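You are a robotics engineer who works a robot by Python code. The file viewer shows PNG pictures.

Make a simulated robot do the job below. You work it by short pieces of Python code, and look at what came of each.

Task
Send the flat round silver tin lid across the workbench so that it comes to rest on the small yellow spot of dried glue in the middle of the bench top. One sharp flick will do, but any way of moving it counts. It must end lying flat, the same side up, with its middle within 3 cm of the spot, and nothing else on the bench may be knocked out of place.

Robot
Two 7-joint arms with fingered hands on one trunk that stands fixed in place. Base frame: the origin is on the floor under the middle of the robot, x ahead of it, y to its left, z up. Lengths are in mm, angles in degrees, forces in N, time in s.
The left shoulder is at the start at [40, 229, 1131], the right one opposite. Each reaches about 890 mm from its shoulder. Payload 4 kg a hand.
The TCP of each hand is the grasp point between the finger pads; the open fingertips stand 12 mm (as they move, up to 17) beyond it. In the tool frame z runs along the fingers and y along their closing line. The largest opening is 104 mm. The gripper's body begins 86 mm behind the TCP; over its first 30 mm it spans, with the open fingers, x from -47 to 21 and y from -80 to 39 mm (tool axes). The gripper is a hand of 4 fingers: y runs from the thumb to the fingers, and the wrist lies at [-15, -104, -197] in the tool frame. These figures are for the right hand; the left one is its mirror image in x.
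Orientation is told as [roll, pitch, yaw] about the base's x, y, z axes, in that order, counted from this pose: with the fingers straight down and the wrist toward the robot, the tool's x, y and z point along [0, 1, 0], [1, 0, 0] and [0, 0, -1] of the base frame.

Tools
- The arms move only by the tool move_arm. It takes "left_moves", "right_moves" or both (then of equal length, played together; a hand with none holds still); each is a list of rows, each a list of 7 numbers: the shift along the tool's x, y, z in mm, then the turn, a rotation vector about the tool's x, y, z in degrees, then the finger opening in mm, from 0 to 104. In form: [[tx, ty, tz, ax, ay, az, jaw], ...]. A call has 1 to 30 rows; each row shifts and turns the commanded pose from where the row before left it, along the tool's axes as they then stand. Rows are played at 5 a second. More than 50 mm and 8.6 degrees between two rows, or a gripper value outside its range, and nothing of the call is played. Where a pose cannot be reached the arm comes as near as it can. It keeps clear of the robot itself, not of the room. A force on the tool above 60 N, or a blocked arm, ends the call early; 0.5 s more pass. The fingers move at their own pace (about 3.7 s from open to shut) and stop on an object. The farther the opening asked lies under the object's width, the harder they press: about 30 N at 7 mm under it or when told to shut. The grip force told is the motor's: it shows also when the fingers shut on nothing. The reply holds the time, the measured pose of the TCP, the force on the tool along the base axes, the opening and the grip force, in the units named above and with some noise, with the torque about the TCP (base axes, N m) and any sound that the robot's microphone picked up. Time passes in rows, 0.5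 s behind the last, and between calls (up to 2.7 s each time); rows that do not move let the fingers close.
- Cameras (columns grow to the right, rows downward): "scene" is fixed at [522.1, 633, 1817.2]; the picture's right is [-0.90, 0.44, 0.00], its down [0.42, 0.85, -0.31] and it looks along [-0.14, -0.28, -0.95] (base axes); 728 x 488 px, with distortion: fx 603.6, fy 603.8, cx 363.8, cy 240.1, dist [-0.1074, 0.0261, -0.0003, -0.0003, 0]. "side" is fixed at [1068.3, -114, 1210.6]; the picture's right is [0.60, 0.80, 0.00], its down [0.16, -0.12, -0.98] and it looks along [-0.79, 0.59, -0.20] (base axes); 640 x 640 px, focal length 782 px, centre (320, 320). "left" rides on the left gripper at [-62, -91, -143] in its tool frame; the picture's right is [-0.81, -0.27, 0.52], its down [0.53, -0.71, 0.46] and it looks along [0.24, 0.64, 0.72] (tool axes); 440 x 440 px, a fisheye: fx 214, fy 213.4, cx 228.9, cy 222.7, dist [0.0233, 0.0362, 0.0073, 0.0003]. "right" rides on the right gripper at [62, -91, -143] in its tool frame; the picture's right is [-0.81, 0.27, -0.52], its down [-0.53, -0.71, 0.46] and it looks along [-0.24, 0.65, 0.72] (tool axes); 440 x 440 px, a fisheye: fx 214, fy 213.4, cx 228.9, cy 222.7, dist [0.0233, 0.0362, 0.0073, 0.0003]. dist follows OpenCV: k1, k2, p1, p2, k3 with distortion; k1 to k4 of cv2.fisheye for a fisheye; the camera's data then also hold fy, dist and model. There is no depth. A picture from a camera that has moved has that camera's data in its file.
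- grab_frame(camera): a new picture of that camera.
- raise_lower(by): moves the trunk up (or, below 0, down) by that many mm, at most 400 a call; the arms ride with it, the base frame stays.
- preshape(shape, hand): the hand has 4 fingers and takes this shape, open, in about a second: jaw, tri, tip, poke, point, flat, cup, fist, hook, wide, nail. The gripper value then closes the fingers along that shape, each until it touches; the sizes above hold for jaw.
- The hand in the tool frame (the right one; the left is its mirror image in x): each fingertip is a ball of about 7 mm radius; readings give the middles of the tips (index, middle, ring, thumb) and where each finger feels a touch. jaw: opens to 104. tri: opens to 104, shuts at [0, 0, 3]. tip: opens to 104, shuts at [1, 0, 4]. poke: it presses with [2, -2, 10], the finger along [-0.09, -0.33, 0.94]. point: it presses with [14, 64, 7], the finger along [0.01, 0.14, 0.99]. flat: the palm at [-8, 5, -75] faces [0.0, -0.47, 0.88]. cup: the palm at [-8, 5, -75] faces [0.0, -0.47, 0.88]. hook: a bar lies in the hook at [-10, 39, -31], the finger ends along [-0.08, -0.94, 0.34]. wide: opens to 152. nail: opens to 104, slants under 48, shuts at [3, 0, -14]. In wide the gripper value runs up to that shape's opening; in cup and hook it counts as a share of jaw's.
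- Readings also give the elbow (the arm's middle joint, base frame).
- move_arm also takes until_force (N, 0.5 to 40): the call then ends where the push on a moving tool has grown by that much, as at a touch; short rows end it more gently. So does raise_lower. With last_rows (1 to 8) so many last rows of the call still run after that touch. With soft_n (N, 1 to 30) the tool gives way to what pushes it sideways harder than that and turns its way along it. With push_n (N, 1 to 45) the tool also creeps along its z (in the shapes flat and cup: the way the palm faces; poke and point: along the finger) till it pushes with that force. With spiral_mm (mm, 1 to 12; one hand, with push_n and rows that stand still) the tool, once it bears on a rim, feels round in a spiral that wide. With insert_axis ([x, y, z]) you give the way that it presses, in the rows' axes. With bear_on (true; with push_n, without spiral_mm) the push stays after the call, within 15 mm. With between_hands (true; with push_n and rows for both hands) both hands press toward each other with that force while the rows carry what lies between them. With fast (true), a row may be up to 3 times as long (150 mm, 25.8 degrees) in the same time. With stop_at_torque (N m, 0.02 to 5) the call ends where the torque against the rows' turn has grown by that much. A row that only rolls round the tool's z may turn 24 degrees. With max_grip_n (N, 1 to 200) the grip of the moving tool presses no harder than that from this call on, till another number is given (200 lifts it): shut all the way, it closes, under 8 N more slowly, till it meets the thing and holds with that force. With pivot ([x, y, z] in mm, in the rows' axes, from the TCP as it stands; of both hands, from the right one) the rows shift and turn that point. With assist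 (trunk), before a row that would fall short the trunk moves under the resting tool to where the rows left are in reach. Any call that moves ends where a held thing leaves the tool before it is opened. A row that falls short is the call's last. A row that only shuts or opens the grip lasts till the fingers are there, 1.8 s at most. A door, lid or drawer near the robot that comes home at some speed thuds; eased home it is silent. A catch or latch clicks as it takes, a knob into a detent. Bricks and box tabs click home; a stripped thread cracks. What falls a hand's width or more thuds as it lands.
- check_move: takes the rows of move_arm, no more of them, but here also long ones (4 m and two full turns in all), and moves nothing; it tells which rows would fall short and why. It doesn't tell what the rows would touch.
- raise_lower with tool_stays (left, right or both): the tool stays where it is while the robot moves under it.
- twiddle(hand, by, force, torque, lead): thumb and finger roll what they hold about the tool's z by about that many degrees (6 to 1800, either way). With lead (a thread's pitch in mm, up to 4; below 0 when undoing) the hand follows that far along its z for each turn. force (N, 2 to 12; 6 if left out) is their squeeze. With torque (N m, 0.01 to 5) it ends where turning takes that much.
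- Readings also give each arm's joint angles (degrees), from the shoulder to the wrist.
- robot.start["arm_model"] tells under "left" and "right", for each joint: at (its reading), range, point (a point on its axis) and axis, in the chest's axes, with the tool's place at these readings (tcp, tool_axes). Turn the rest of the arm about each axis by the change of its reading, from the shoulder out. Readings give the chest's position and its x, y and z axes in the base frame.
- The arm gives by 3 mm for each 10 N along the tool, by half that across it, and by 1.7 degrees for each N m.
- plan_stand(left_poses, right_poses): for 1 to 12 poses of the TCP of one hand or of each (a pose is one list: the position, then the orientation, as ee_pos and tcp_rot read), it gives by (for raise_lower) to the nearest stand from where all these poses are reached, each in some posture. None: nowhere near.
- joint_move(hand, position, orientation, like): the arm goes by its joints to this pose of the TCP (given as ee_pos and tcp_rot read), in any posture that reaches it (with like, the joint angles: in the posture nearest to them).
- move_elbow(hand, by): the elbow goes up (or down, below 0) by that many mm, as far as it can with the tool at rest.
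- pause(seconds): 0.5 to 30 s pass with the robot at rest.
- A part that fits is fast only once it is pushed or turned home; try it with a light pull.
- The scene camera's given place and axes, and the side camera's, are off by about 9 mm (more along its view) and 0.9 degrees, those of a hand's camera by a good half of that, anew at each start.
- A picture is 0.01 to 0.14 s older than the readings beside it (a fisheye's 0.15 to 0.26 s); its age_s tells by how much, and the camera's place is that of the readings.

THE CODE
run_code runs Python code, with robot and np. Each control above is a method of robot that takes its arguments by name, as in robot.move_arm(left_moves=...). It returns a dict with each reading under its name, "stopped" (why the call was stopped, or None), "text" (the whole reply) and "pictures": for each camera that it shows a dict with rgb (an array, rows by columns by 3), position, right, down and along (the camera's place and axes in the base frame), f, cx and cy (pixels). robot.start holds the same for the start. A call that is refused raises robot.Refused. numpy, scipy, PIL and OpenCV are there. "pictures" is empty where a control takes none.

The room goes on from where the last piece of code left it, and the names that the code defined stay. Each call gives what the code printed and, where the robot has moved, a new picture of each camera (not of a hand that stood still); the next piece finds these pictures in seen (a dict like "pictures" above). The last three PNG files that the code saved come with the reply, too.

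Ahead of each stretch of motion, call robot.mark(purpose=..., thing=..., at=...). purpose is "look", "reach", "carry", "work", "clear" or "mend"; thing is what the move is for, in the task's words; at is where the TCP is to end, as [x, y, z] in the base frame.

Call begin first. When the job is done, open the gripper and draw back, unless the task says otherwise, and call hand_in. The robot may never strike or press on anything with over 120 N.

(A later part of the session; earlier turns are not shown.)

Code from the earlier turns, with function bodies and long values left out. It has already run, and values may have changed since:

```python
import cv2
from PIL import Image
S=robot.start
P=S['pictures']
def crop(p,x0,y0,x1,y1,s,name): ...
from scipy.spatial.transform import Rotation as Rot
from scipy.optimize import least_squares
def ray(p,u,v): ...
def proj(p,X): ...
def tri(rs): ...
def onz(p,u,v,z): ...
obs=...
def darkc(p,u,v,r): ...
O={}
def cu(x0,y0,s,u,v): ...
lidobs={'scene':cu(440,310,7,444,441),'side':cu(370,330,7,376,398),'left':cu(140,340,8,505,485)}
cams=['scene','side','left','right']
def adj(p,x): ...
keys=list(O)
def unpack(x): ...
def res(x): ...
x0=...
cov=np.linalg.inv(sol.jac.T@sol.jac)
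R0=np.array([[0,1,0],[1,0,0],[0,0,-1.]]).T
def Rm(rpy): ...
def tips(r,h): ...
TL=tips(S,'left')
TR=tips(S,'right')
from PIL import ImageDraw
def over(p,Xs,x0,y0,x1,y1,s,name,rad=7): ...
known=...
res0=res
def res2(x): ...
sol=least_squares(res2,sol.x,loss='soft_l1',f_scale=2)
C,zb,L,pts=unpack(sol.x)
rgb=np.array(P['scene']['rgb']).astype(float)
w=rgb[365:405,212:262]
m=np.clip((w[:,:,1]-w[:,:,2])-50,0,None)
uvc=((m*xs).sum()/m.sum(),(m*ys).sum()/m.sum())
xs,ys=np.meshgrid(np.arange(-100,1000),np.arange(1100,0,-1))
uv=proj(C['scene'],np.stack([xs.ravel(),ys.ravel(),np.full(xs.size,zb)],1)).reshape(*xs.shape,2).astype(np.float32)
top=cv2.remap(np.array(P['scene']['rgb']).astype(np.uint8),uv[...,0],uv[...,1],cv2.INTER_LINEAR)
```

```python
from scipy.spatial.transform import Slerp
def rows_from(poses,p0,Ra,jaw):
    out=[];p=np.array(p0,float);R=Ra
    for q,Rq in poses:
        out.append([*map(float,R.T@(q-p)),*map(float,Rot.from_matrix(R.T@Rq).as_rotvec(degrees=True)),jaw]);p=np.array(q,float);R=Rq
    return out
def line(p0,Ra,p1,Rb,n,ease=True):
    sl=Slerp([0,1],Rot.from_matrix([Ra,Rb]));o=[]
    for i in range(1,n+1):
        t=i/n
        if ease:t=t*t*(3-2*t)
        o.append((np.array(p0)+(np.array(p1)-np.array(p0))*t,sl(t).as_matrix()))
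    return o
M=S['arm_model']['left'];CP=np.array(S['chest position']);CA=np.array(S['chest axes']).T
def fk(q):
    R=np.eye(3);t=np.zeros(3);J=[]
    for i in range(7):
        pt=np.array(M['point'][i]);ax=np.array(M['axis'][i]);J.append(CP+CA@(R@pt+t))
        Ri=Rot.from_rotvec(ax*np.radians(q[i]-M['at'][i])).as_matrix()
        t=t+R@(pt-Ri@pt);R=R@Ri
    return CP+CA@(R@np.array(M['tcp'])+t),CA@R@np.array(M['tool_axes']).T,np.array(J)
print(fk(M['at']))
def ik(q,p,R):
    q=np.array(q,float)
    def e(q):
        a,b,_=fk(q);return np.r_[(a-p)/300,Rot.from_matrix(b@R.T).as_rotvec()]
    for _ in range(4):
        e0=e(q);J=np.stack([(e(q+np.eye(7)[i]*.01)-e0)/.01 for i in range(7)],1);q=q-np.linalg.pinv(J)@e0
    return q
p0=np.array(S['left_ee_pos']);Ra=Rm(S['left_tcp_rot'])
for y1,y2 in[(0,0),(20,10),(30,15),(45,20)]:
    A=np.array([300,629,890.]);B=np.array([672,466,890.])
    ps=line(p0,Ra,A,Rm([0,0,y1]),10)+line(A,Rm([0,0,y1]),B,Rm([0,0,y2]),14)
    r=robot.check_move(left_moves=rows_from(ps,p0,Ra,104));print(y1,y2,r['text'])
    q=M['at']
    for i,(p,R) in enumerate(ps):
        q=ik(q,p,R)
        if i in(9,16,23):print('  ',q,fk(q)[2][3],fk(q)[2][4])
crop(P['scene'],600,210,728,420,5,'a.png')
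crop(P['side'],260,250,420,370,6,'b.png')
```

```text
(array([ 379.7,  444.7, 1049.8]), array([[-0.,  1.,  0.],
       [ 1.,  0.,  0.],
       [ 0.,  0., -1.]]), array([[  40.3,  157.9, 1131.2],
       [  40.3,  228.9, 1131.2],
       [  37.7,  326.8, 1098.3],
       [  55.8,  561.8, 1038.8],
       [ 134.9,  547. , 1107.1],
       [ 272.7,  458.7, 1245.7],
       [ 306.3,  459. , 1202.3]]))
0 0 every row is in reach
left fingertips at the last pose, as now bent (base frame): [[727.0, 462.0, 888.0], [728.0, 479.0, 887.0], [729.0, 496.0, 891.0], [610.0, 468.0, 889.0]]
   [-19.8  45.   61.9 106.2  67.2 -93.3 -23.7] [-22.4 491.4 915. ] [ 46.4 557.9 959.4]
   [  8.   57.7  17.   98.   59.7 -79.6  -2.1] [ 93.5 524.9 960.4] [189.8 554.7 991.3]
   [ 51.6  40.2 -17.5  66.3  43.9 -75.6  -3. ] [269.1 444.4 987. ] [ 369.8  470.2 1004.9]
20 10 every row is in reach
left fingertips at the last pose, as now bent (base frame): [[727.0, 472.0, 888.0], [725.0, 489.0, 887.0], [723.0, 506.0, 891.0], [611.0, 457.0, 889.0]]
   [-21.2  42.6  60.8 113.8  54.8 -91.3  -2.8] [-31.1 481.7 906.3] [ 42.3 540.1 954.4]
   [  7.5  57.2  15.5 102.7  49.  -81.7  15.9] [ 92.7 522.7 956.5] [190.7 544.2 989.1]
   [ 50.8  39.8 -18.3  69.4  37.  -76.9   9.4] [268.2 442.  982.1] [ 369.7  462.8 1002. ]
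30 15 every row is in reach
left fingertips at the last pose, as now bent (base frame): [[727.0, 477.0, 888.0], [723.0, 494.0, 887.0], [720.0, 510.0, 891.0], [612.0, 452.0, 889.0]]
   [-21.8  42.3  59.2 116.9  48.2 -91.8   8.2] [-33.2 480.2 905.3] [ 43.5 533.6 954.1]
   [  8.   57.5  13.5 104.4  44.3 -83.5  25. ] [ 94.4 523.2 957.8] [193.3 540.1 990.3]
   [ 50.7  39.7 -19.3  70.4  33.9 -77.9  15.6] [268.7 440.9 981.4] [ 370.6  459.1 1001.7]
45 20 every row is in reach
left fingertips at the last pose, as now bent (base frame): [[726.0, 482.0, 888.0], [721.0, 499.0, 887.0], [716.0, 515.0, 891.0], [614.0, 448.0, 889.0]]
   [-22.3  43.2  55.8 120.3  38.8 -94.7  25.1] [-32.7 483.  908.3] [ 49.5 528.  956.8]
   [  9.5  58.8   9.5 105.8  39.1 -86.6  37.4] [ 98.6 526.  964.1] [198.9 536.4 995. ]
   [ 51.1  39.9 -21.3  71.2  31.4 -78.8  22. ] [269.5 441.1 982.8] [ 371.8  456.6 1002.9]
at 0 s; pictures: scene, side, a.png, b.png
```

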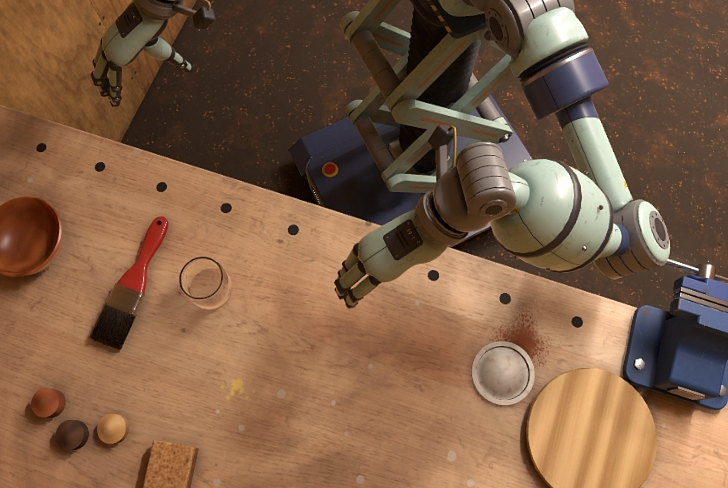

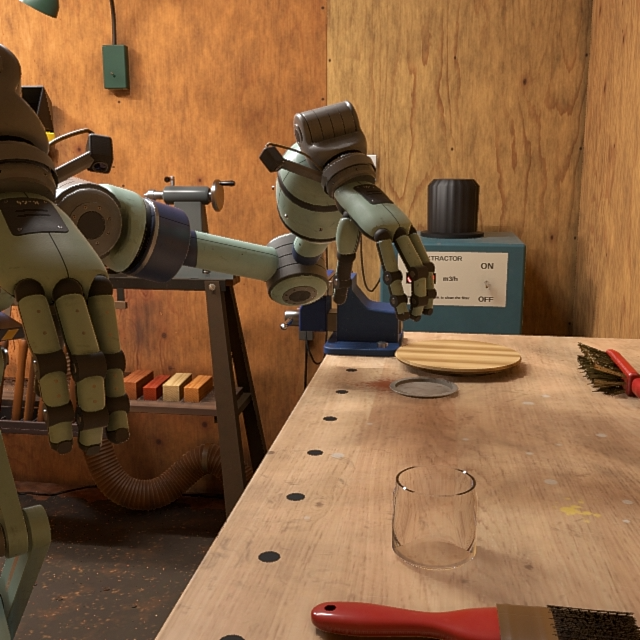

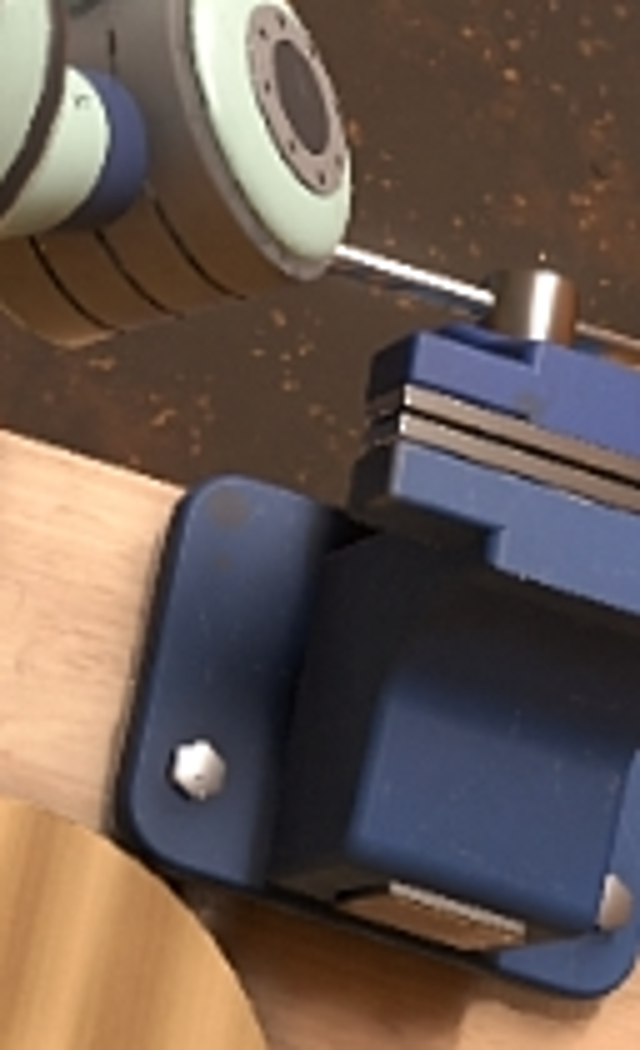

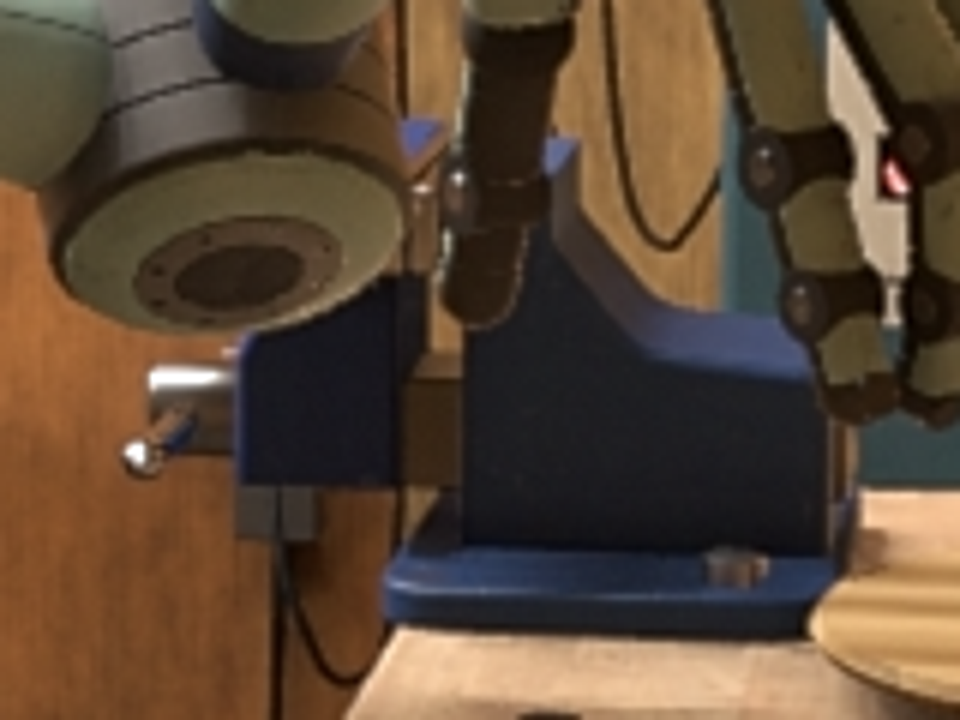

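```python
hub,e=tri([ray(C['scene'],*cu(600,210,5,535,305)),ray(C['side'],*cu(260,250,6,188,410))]);print('hub',hub,e)
jawc,e=tri([ray(C['scene'],*cu(600,210,5,393,492)),ray(C['side'],*cu(260,250,6,553,172))]);print('jaw',jawc,e)
ed=np.array([1,-1,0])/2**.5;nd=np.array([1,1,0])/2**.5
o,d=ray(C['side'],*cu(260,250,6,141,457));ball=o+d*((hub-o)@nd)/(d@nd);print('ball',ball)
V=np.array([hub+ed*t for t in np.linspace(-100,110,15)]+[jawc-nd*a-ed*b-[0,0,c] for a in(0,25,50) for b in(0,50,100) for c in(0,50,100)])
def clear(q):
    J=fk(q)[2];out=[]
    for X,r in[(J[3],80),(J[4],45),(J[4]+(J[5]-J[4])*.4,80),((J[2]+J[3])/2,45)]:
        dv=np.linalg.norm(V-X,axis=1).min()-r
        dd=max(0,690/2**.5-X@nd);db=np.hypot(dd,max(0,X[2]-881))-r
        out.append((dv,db))
    return np.min(out,0)
CP0=CP.copy()
def swivel(q,dz):
    q=np.array(q,float);p,R,J0=fk(q)
    def e(q):
        a,b,_=fk(q);return np.r_[(a-p)/300,Rot.from_matrix(b@R.T).as_rotvec()]
    for _ in range(200):
        if fk(q)[2][3][2]>=J0[3][2]+dz:break
        e0=e(q);J=np.stack([(e(q+np.eye(7)[i]*.01)-e0)/.01 for i in range(7)],1);n=np.linalg.svd(J)[2][-1]
        if fk(q+n)[2][3][2]<fk(q)[2][3][2]:n=-n
        q=ik(q+3*n,p,R)
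    return q
for tz,ez in[(0,0),(150,0),(0,150),(0,220)]:
  for y1,y2 in[(0,0),(30,15)]:
    CP=CP0+[0,0,tz];q=swivel(M['at'],ez);pp=fk(q)[0]
    A=np.array([288,629,895.]);B=np.array([660,466,898.])
    ps=line(pp,Ra,A,Rm([0,0,y1]),10)+line(A,Rm([0,0,y1]),B,Rm([0,0,y2]),14)
    print(tz,ez,y1,q);cl=[]
    for i,(p,R) in enumerate(ps):
        q=ik(q,p,R);cl.append(clear(q))
        if i in(9,23):print('  ',q,fk(q)[2][3])
    print('   clear',np.min(cl,0))
CP=CP0
```

```text
hub [-79.  651.9 925.3] [1.8, 1.8]
jaw [  54.7  678.3 1012.6] [6.7, 6.7]
ball [-34.8 607.7 923.5]
0 0 0 [ -4.5  71.4  41.8 127.7  77.7 -96.9  24.6]
   [-19.4  43.8  64.3 107.3  67.1 -95.9 -24.6] [-23.3 487.3 910.3]
   [ 49.8  41.4 -15.8  70.3  44.2 -77.8  -1.8] [260.7 450.5 983.1]
   clear [-19.   7.]
0 0 30 [ -4.5  71.4  41.8 127.7  77.7 -96.9  24.6]
   [-21.3  41.   61.6 118.   48.5 -94.    6.5] [-34.5 475.1 900.1]
   [ 49.1  40.8 -17.8  74.3  34.3 -80.1  16.4] [260.7 447.  978.2]
   clear [-19.5   3.2]
150 0 0 [ -4.5  71.4  41.8 127.7  77.7 -96.9  24.6]
   [-23.7  34.2  53.3  98.3  62.8 -76.2 -36.3] [ -52.2  442.9 1025.7]
   [ 38.6  28.7  -0.5  59.6  32.  -64.9 -15.1] [ 252.5  393.8 1063.6]
   clear [27.1 83.7]
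150 0 30 [ -4.5  71.4  41.8 127.7  77.7 -96.9  24.6]
   [-25.1  29.5  50.5 108.9  40.4 -71.9  -0.2] [ -64.5  418.8 1011.9]
   [ 36.8  27.2  -1.7  64.1  20.1 -65.7   5. ] [ 248.4  385.4 1053.7]
   clear [57.1 78.9]
0 150 0 [-118.7   72.8  135.2  127.7   90.4  -64.8   28. ]
   [-110.4   59.    92.3  107.3  110.   -37.1  -23.1] [-101.   539.9 1185.2]
   [-108.1  122.   113.3   70.3   71.4  -57.7   11.8] [ 240.   506.3 1078.7]
   clear [ 50.4 117.7]
0 150 30 [-118.7   72.8  135.2  127.7   90.4  -64.8   28. ]
   [-120.    57.3   97.3  118.    69.5  -35.1   42.6] [ -97.   535.  1215.1]
   [-109.1  122.8  114.3   74.3   58.6  -63.    33.4] [ 242.9  503.3 1074.4]
   clear [ 64.5 113.4]
0 220 0 [-141.2   61.6  147.9  127.7   97.1  -49.8   26.8]
   [-119.8   58.6   96.3  107.3  116.4  -32.3  -26.7] [ -91.1  538.8 1210.3]
   [-116.6  124.8  128.7   70.3   64.7  -63.2    9.2] [ 242.1  498.2 1051.5]
   clear [61.8 90.5]
0 220 30 [-141.2   61.6  147.9  127.7   97.1  -49.8   26.8]
   [-136.2   55.5  104.5  118.    68.7  -25.9   49.5] [ -72.3  529.6 1259.7]
   [-118.7  126.4  131.5   74.3   51.6  -68.9   28.9] [ 245.2  492.7 1041.8]
   clear [61.3 80.8]
at 0 s; pictures: none, as the robot has not moved
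```

```python
LID=np.array([281,638.]);SP=np.array([651.5,475.]);dirv=(SP-LID)/np.linalg.norm(SP-LID)
Rl=Rm([0,0,30]);tipT=np.array([-2,-2,10.])
A=np.r_[LID+20*dirv,882]-Rl@tipT
robot.mark(purpose="reach",thing="silver tin lid",at=A.tolist())
r=robot.raise_lower(by=150,tool_stays="both");print(r['text'])
r=robot.preshape(shape="poke",hand="left");print(r['text'])
```

```text
time: 2.9
left_ee_pos: [393.4, 446.3, 1042.4]
left_tcp_rot: [0.1, 0.2, 0.4]
left_force: [-0.7, 0.1, 0.3]
left_wrist_torque: [0.0, -0.02, 0.01]
left_opening: 103.9
left_grip_force: 0.0
left_shape: jaw
left_fingertips: [[-6.2, 57.7, 2.9], [10.7, 59.7, 3.9], [27.3, 61.2, -0.3], [-0.2, -59.0, 2.6]]
left_joint angles: [-19.7, 53.5, 36.6, 131.2, 58.3, -84.3, 15.6]
left_elbow: [0.2, 518.5, 1093.9]
right_ee_pos: [576.6, 39.0, 1047.8]
right_tcp_rot: [-0.1, 0.0, -0.1]
right_force: [-0.2, 0.7, -0.7]
right_wrist_torque: [-0.01, 0.01, -0.02]
right_opening: 103.7
right_grip_force: 0.0
right_shape: jaw
right_fingertips: [[6.7, 58.6, 3.3], [-10.7, 58.4, 3.8], [-28.5, 58.4, -0.5], [-0.2, -58.9, 2.5]]
right_joint angles: [93.4, 13.5, -99.2, 95.8, -125.8, 78.3, -91.0]
right_elbow: [381.3, -279.8, 1297.3]
trunk travel left (down, up): [-487.0, 20.0]
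chest position: [17.0, -0.6, 1280.7]
chest axes: [[0.9999, -0.0002, -0.0134], [0.0002, 1.0, 0.0], [0.0134, 0.0, 0.9999]]
time: 4.5
left_ee_pos: [392.1, 444.0, 1044.1]
left_tcp_rot: [0.1, 0.1, 0.4]
left_force: [-0.8, -1.0, 0.4]
left_wrist_torque: [0.0, -0.01, -0.06]
left_opening: 0.0
left_grip_force: 0.2
left_shape: poke
left_fingertips: [[-2.2, 6.3, 4.6], [8.2, -2.4, -44.9], [24.4, -7.5, -49.9], [-11.0, 0.2, -36.6]]
left_joint angles: [-19.6, 53.7, 36.6, 131.3, 58.4, -84.4, 15.7]
left_elbow: [0.0, 514.3, 1096.2]
right_ee_pos: [576.6, 39.0, 1048.3]
right_tcp_rot: [-0.1, 0.0, -0.1]
right_force: [-0.8, 0.0, 0.6]
right_wrist_torque: [0.01, 0.02, 0.01]
right_opening: 103.7
right_grip_force: 0.1
right_shape: jaw
right_fingertips: [[6.7, 58.6, 3.3], [-10.7, 58.4, 3.8], [-28.5, 58.4, -0.5], [-0.2, -58.9, 2.5]]
right_joint angles: [93.5, 13.5, -99.1, 95.8, -125.7, 78.3, -91.0]
right_elbow: [381.3, -279.8, 1297.3]
trunk travel left (down, up): [-487.0, 20.0]
chest position: [17.1, -0.5, 1280.5]
chest axes: [[0.9999, -0.0002, -0.0134], [0.0002, 1.0, -0.0001], [0.0134, 0.0, 0.9999]]
at 5 s; pictures: scene, left, side
```

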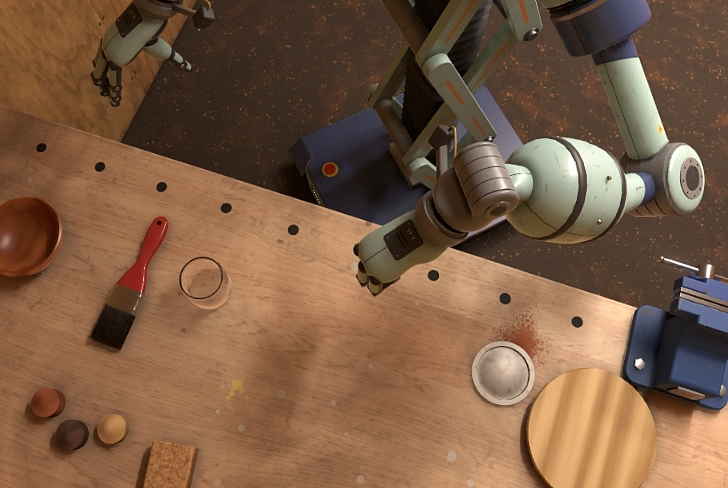

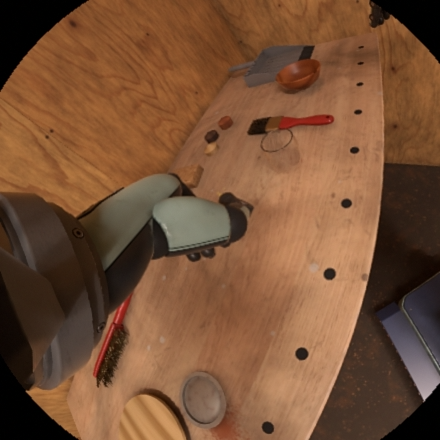

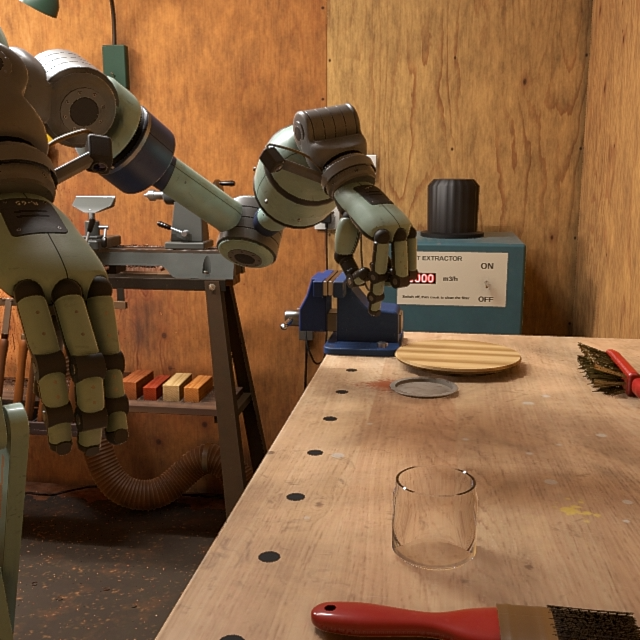

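```python
p0=np.array(r['left_ee_pos']);Ra=Rm(r['left_tcp_rot'])
ballT=np.array([-2.2,3,4.6])
A=np.r_[LID+20*dirv,882+7+22]-Rl@ballT
n=10;ps=line(p0,Ra,A,Rl,n)
ps=[(p+[0,0,25*np.sin(np.pi*((i+1)/n)**2*(3-2*(i+1)/n))],R) for i,(p,R) in enumerate(ps)]
rows=rows_from(ps,p0,Ra,0)
c=robot.check_move(left_moves=rows);print(c['text'])
assert 'every row' in c['text']
r=robot.move_arm(left_moves=rows);print(r['text'])
T=tips(r,'left');print(A,T)
def cal(c,p):
    q=dict(C[c]);q['rgb']=p['rgb'];return q
over(cal('side',r['pictures']['side']),[T[0],np.r_[T[0][:2],889]],360,300,500,420,7,'a.png')
```

```text
every row is in reach
left fingertips at the last pose, as now bent (base frame): [[301.0, 633.0, 911.0], [288.0, 638.0, 961.0], [276.0, 650.0, 966.0], [300.0, 622.0, 953.0]]
time: 7.7
left_ee_pos: [296.8, 632.6, 916.5]
left_tcp_rot: [0.0, -0.1, 30.1]
left_force: [-0.8, 0.4, 0.2]
left_wrist_torque: [0.03, -0.01, 0.0]
left_opening: 0.0
left_grip_force: 0.1
left_shape: poke
left_fingertips: [[-2.0, 0.6, 2.2], [8.9, -4.3, -48.2], [24.8, -6.4, -55.3], [-6.0, -2.5, -40.9]]
left_joint angles: [-31.4, 34.3, 51.5, 111.1, 44.8, -69.9, 5.4]
left_elbow: [-82.7, 441.9, 1038.1]
right_ee_pos: [576.0, 38.8, 1048.2]
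right_tcp_rot: [-0.1, 0.0, -0.1]
right_force: [0.2, -0.6, -0.4]
right_wrist_torque: [-0.01, -0.01, -0.01]
right_opening: 103.7
right_grip_force: 0.0
right_shape: jaw
right_fingertips: [[6.7, 58.6, 3.3], [-10.7, 58.4, 3.8], [-28.5, 58.4, -0.5], [-0.2, -58.9, 2.5]]
right_joint angles: [93.5, 13.5, -99.1, 95.8, -125.7, 78.3, -91.1]
right_elbow: [381.3, -279.8, 1297.3]
left joints allow a turn about the tool's z of: [190.0, -230.0]
trunk travel left (down, up): [-487.0, 20.0]
chest position: [16.9, -0.6, 1280.5]
chest axes: [[0.9999, -0.0001, -0.0133], [0.0001, 1.0, 0.0], [0.0133, 0.0, 0.9999]]
[295.6 630.4 915.6] [[298.3 631.2 914.3]
 [288.5 638.1 964.7]
 [278.7 650.8 971.8]
 [297.6 626.1 957.4]]
Traceback (most recent call last):
  File "code9", line 14, in <module>
    over(cal('side',r['pictures']['side']),[T[0],np.r_[T[0][:2],889]],360,300,500,420,7,'a.png')
                    ~~~~~~~~~~~~~^^^^^^^^
KeyError: 'side'
at 8 s; pictures: scene, left, side
```

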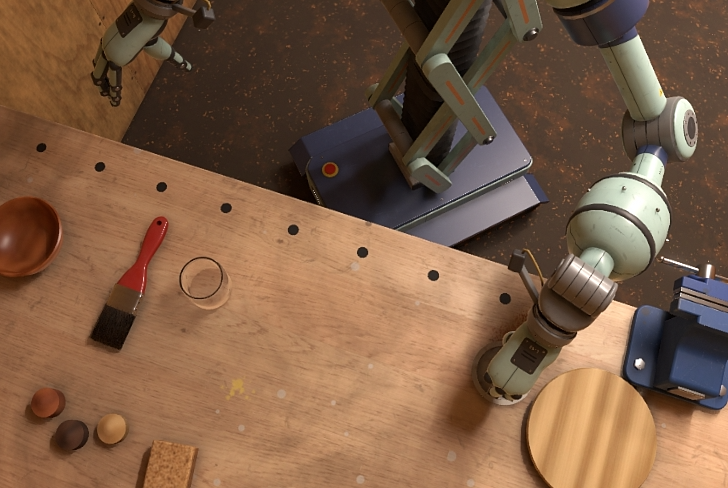

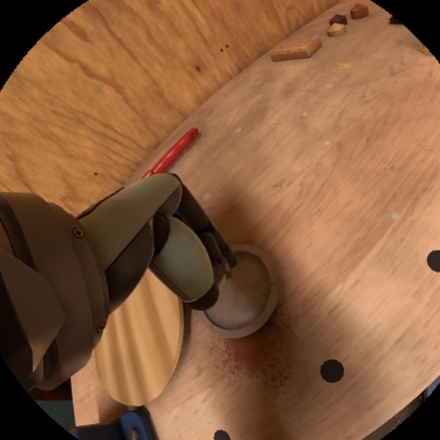

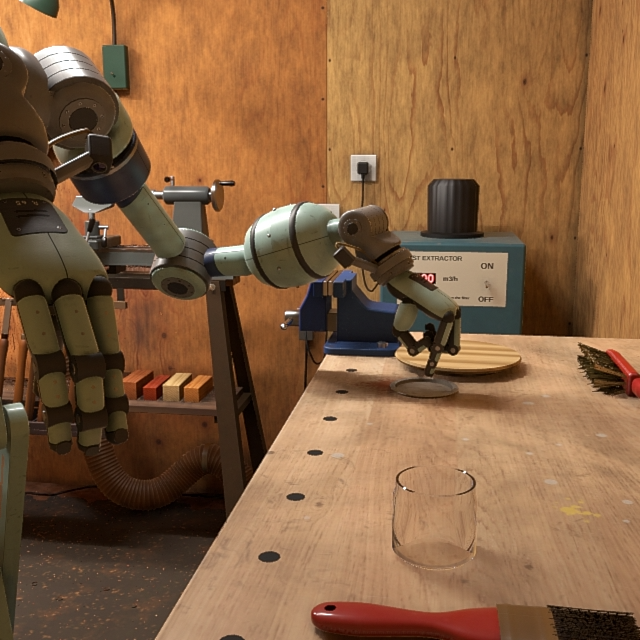

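```python
H=dict(seen)
over(cal('side',H['side']),[T[0],np.r_[T[0][:2],889]],360,300,500,420,7,'a.png')
ring=[np.r_[LID+48.5*np.array([np.cos(a),np.sin(a)]),886] for a in np.linspace(0,6.28,40)]
over(H['left'],ring+[T[0],np.r_[T[0][:2],882]],175,225,305,355,7,'b.png',rad=1)
```

```text
at 8 s; pictures: a.png, b.png
```

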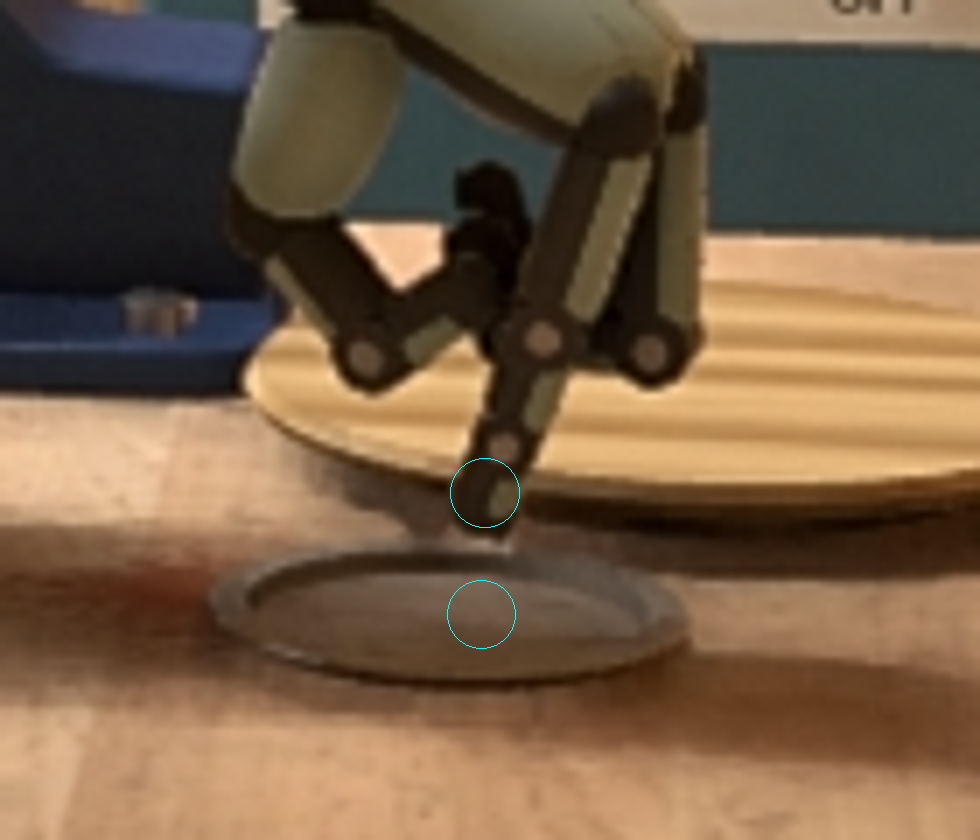

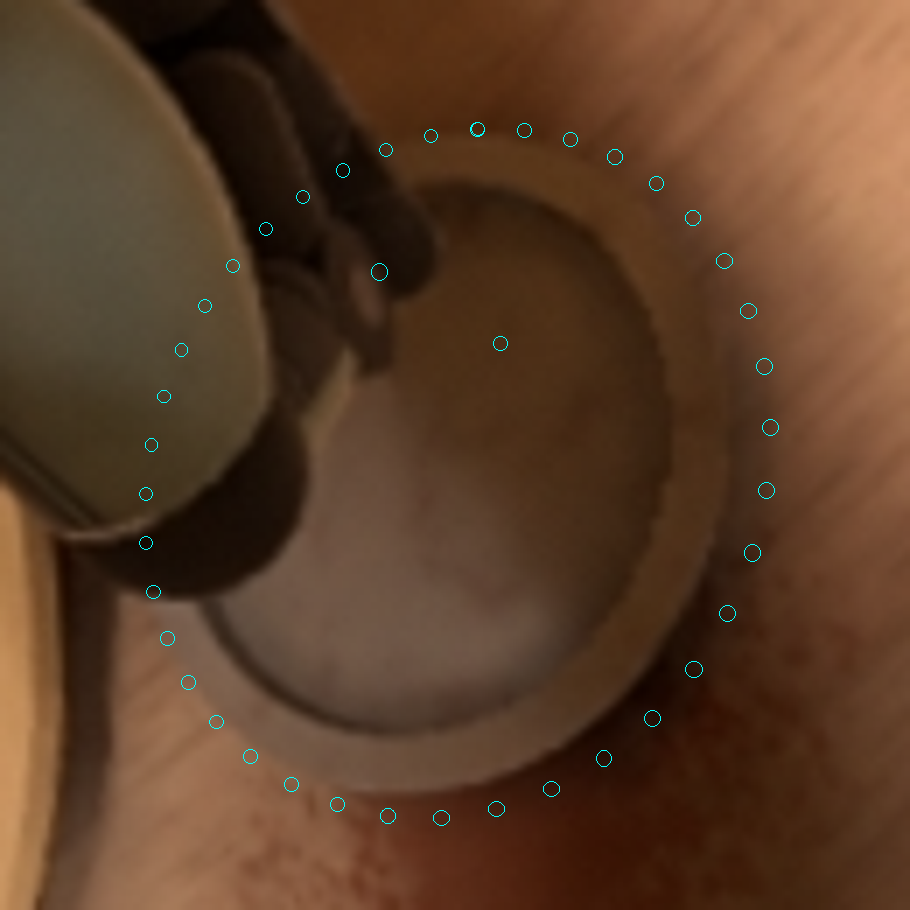

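```python
robot.mark(purpose="reach",thing="silver tin lid",at=[297,632,889])
r=robot.move_arm(left_moves=[[0,0,5,0,0,0,0]]*4+[[0,0,2.5,0,0,0,0]]*9,until_force=2.5);print(r['text'])
T=tips(r,'left');print(T)
g=robot.grab_frame(camera='side');print(g.keys())
over(cal('side',g['pictures']['side']),[T[0]],360,300,500,420,7,'a.png')
```

```text
time: 9.5
left_ee_pos: [294.2, 632.0, 895.2]
left_tcp_rot: [0.0, -0.1, 30.1]
left_force: [0.1, 0.4, 1.1]
left_wrist_torque: [0.0, 0.01, 0.0]
left_opening: 0.0
left_grip_force: 0.1
left_shape: poke
left_fingertips: [[-2.4, 0.8, 2.7], [8.9, -4.3, -48.2], [24.8, -6.4, -55.3], [-6.0, -2.5, -40.9]]
left_joint angles: [-31.4, 33.1, 50.1, 109.5, 44.0, -67.3, 4.3]
left_elbow: [-87.5, 437.0, 1035.5]
right_ee_pos: [576.2, 38.9, 1048.0]
right_tcp_rot: [-0.1, 0.0, -0.1]
right_force: [0.4, -0.9, 0.3]
right_wrist_torque: [0.0, -0.03, 0.0]
right_opening: 103.7
right_grip_force: 0.1
right_shape: jaw
right_fingertips: [[6.7, 58.6, 3.3], [-10.7, 58.4, 3.8], [-28.5, 58.4, -0.5], [-0.2, -58.9, 2.5]]
right_joint angles: [93.5, 13.5, -99.1, 95.8, -125.7, 78.3, -91.1]
right_elbow: [381.3, -279.8, 1297.3]
left joints allow a turn about the tool's z of: [180.0, -230.0]
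trunk travel left (down, up): [-486.0, 21.0]
chest position: [17.1, -0.5, 1280.5]
chest axes: [[0.9999, 0.0, -0.0135], [0.0, 1.0, -0.0001], [0.0135, 0.0001, 0.9999]]
stopped in row 6 (left hand): the force on the tool changed by as much as was asked; the commanded pose now lies on the row's line, as far along as the tool got
[[296.1 630.3 892.5]
 [285.9 637.5 943.4]
 [276.1 650.2 950.5]
 [295.  625.5 936.1]]
dict_keys(['stopped', 'text', 'taken', 'pictures'])
at 9 s; pictures: scene, left, side, a.png
```

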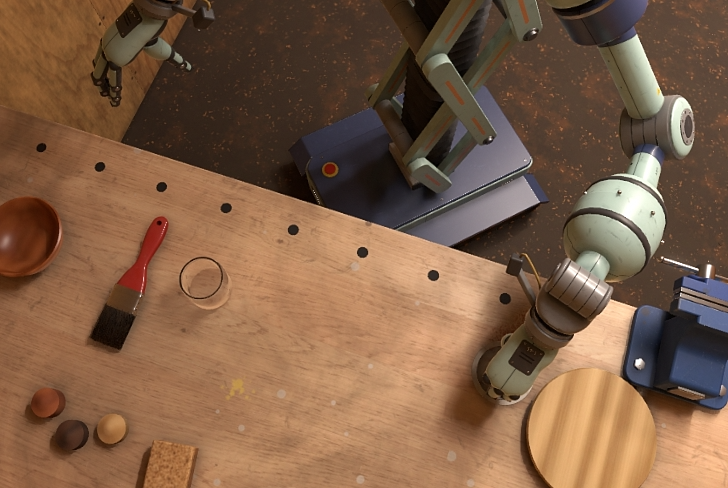

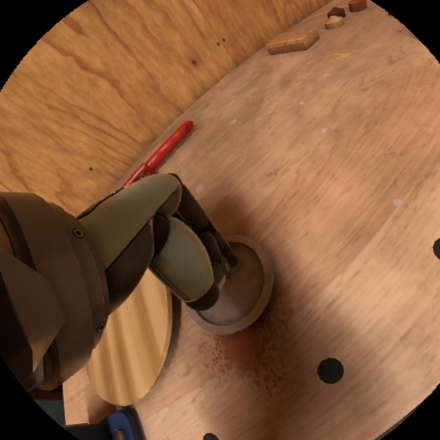

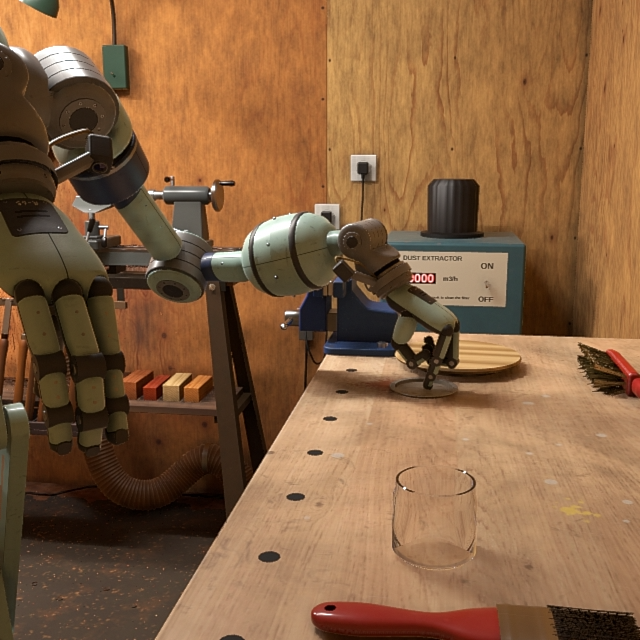

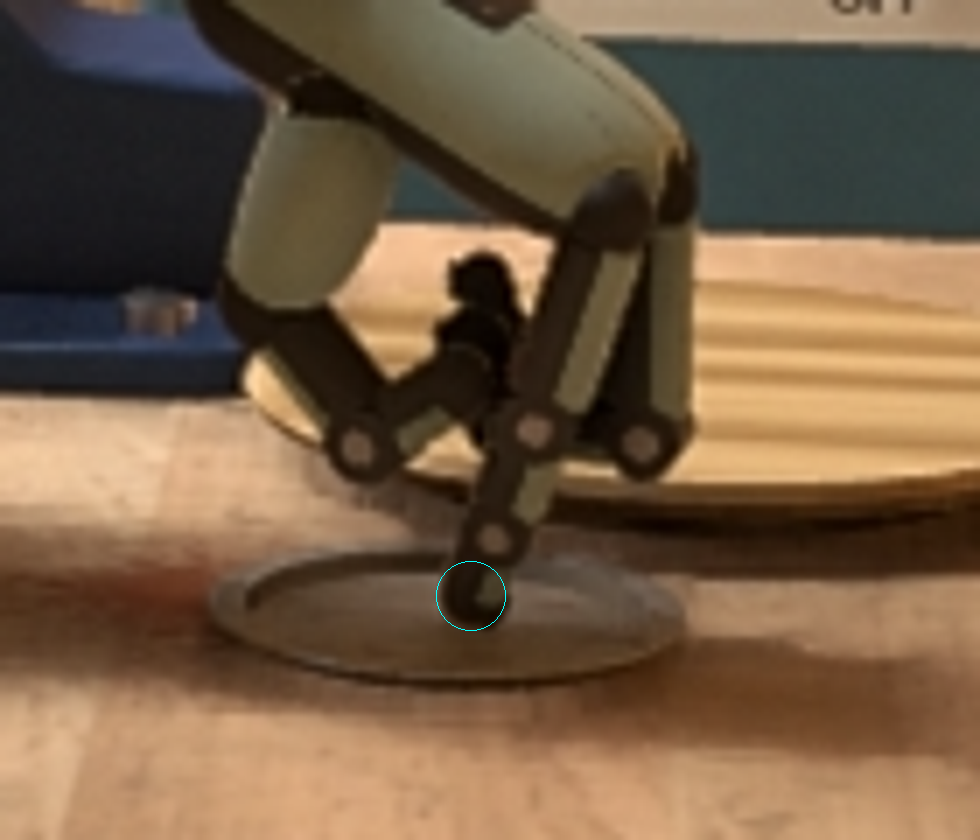

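```python
p0=np.array(r['left_ee_pos']);Ra=Rm(r['left_tcp_rot'])
D=np.linalg.norm(SP-LID);pend=p0+np.r_[dirv*D,0]
rows=rows_from(line(p0,Ra,p0+np.r_[dirv*(D-40),0],Ra,22),p0,Ra,0)
rows=[[0,0,0,0,0,0,0]]+rows
c=robot.check_move(left_moves=rows+rows_from([(p0+np.r_[dirv*60,0],Ra)],p0,Ra,0));print(c['text'])
assert 'every row' in c['text']
robot.mark(purpose="work",thing="silver tin lid",at=pend.tolist())
try:
    r=robot.move_arm(left_moves=rows,push_n=4,insert_axis=[0,0,1])
except robot.Refused as e:
    print('refused',e);r=robot.move_arm(left_moves=rows,push_n=4)
print(r['text'])
T=tips(r,'left');print(T[0])
g=robot.grab_frame(camera='side')['pictures']['side'];crop(g,460,400,640,560,5,'a.png')
g=robot.grab_frame(camera='scene')['pictures']['scene'];crop(g,190,320,330,450,7,'b.png')
```

```text
every row is in reach
left fingertips at the last pose, as now bent (base frame): [[684.0, 459.0, 894.0], [675.0, 466.0, 944.0], [665.0, 479.0, 952.0], [684.0, 454.0, 938.0]]
time: 14.6
left_ee_pos: [628.8, 484.5, 896.3]
left_tcp_rot: [0.1, -0.2, 30.1]
left_force: [-0.7, 2.2, 4.4]
left_wrist_torque: [0.0, -0.01, 0.0]
left_opening: 0.0
left_grip_force: 0.0
left_shape: poke
left_fingertips: [[-2.7, -1.5, 2.9], [8.9, -4.3, -48.2], [24.8, -6.4, -55.3], [-6.0, -2.5, -40.9]]
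left_touch: [[-4.9, 3.3, 11.1], -, -, -]
left_joint angles: [28.5, 29.8, -0.7, 77.6, 12.6, -72.4, 24.3]
left_elbow: [208.6, 404.3, 1035.8]
right_ee_pos: [577.2, 38.9, 1048.4]
right_tcp_rot: [-0.1, 0.0, -0.1]
right_force: [-0.2, 0.3, -0.1]
right_wrist_torque: [0.03, 0.03, 0.04]
right_opening: 103.7
right_grip_force: 0.0
right_shape: jaw
right_fingertips: [[6.7, 58.6, 3.3], [-10.7, 58.4, 3.8], [-28.5, 58.4, -0.5], [-0.2, -58.9, 2.5]]
right_joint angles: [93.5, 13.6, -99.1, 95.9, -125.7, 78.3, -91.1]
right_elbow: [382.4, -281.3, 1296.6]
left joints allow a turn about the tool's z of: [80.0, -80.0]
trunk travel left (down, up): [-486.0, 21.0]
chest position: [16.9, -0.9, 1280.5]
chest axes: [[0.9999, 0.0001, -0.0132], [-0.0001, 1.0, 0.0002], [0.0132, -0.0002, 0.9999]]
[628.9 481.4 893.4]
at 15 s; pictures: scene, left, side, a.png, b.png
```

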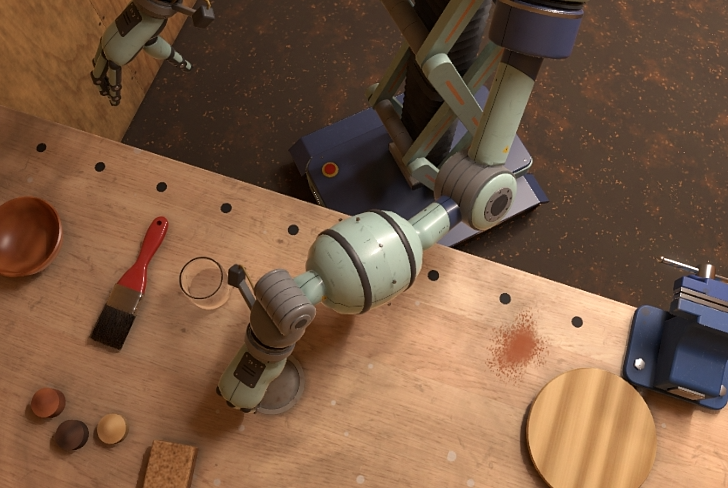

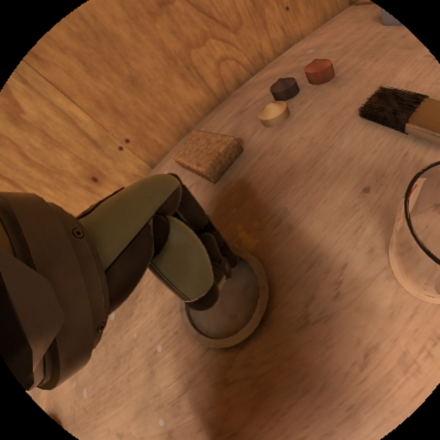

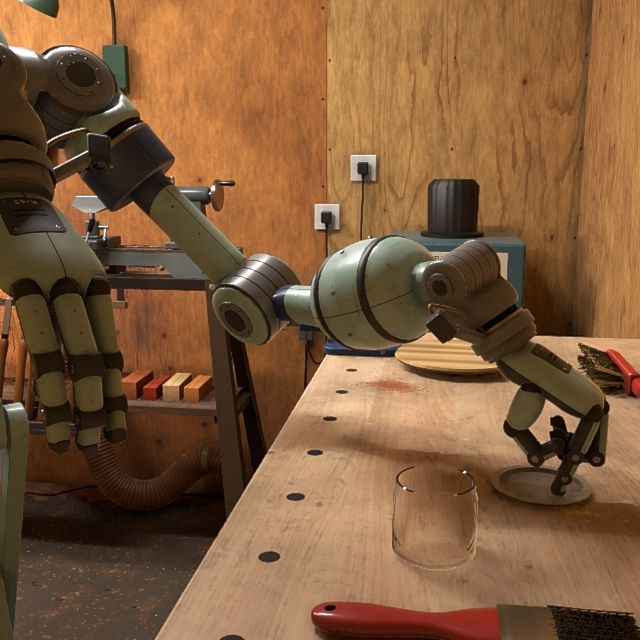

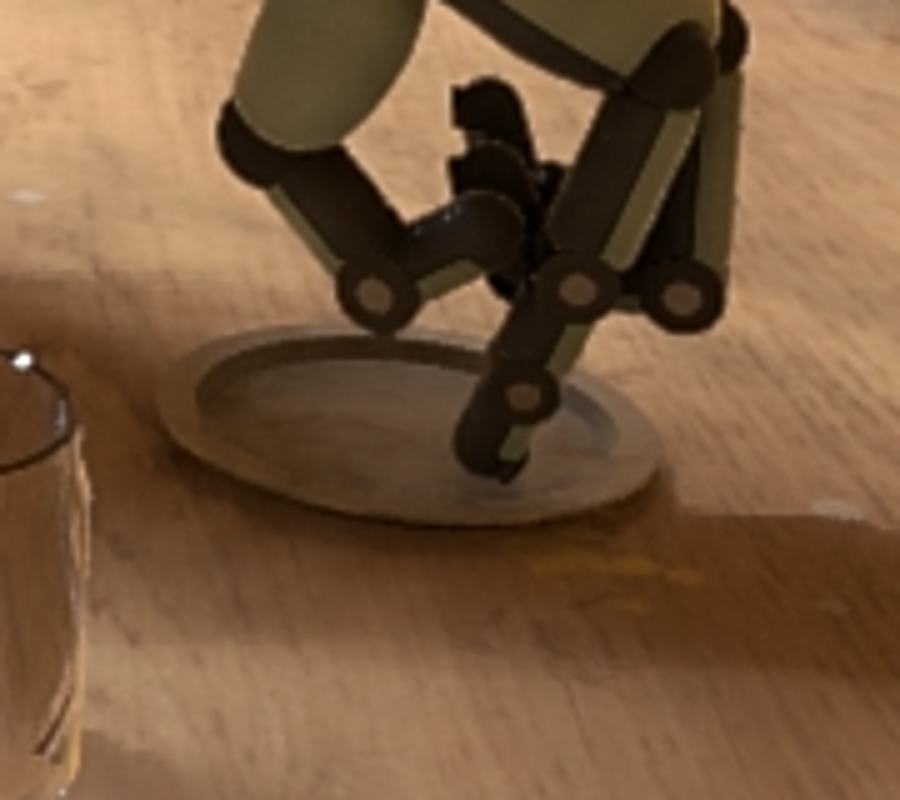

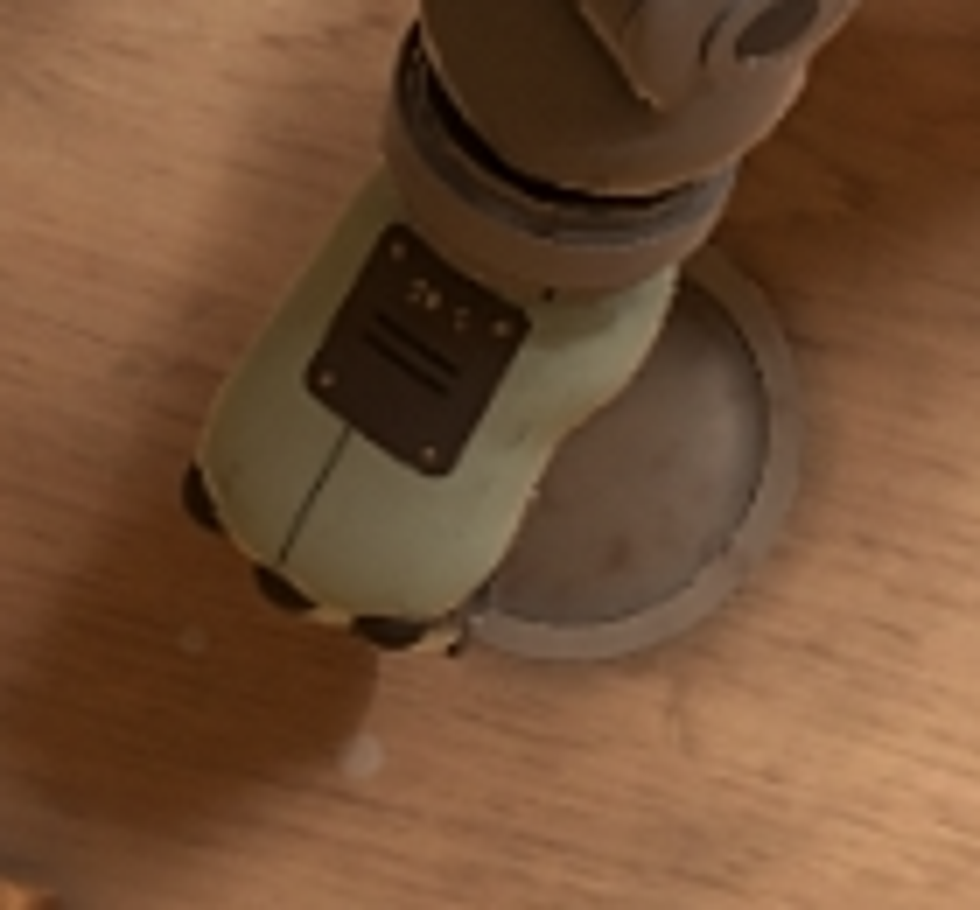

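```python
def fitring(ob,x0):
    def rr(x):
        n=np.array([x[4],x[5],1]);n/=np.linalg.norm(n);o_=[]
        for c,uv in ob:
            o,d=ray(C[c],*uv);X=o+d*((x[:3]-o)@n)/(d@n);o_.append(np.linalg.norm(X-x[:3])-x[3])
        return o_
    s=least_squares(rr,np.r_[x0,48.5,0,0]);return s.x[:4],np.degrees(s.x[4:]),np.array(s.fun)
ob=[('scene',cu(190,320,7,*uv)) for uv in[(712,250),(778,330),(803,440),(775,555),(700,630),(590,660),(480,643)]]+[('side',cu(460,400,5,*uv)) for uv in[(158,400),(200,345),(290,325),(470,340),(620,390),(662,450),(620,498),(480,526),(330,507),(210,463)]]
print(fitring(ob,[600,495,888]))
ob0=[('scene',cu(440,310,7,*uv)) for uv in[(223,441),(665,445),(444,217),(444,666),(285,285),(603,600)]]+[('side',cu(370,330,7,*uv)) for uv in[(135,395),(617,408),(360,326),(390,470),(230,341),(520,350),(240,452),(540,453)]]
print(fitring(ob0,[281,638,888]))
print(tri([ray(C[c],*O['spot'][c]) for c in('scene','side')]))
```

```text
(array([600.3, 495. , 885.7,  48.6]), array([0.5, 0.1]), array([-0.3, -0.7, -0.4,  1. ,  0.5, -1.1, -0.5, -0.2,  0.7,  0.5, -1.4,
        1.5,  0.3, -0.5,  0.5, -0.2,  0.4]))
(array([280.7, 637.8, 885.4,  48.1]), array([ 0.5, -0.8]), array([ 0.5,  0.3,  0.4,  0.4, -0.8, -0.6,  0.5,  0.8,  1.7,  0.3, -1.3,
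       -1.4, -0.3, -0.7]))
(array([649.7, 473.6, 881.4]), [0.2, 0.2])
at 15 s; pictures: none, as the robot has not moved
```

```python
p0=np.array(r['left_ee_pos']);Ra=Rm(r['left_tcp_rot'])
pend=p0+np.r_[SP-[600.3,495],0]
robot.mark(purpose="work",thing="silver tin lid",at=pend.tolist())
r=robot.move_arm(left_moves=rows_from(line(p0,Ra,pend,Ra,7),p0,Ra,0),push_n=3,insert_axis=[0,0,1])
print(r['stopped'],r['left_ee_pos'],r['left_force'],tips(r,'left')[0])
ring=[np.r_[SP+48.4*np.array([np.cos(a),np.sin(a)]),885.6] for a in np.linspace(0,6.28,40)]
over(cal('side',robot.grab_frame(camera='side')['pictures']['side']),ring,490,430,640,560,6,'a.png',rad=.6)
over(cal('scene',robot.grab_frame(camera='scene')['pictures']['scene']),ring,170,320,310,450,7,'b.png',rad=.8)
```

```text
None [679.5, 465.9, 891.5] [0.3, -0.2, -0.1] [679.5 462.8 889.7]
at 16 s; pictures: scene, left, side, a.png, b.png
```

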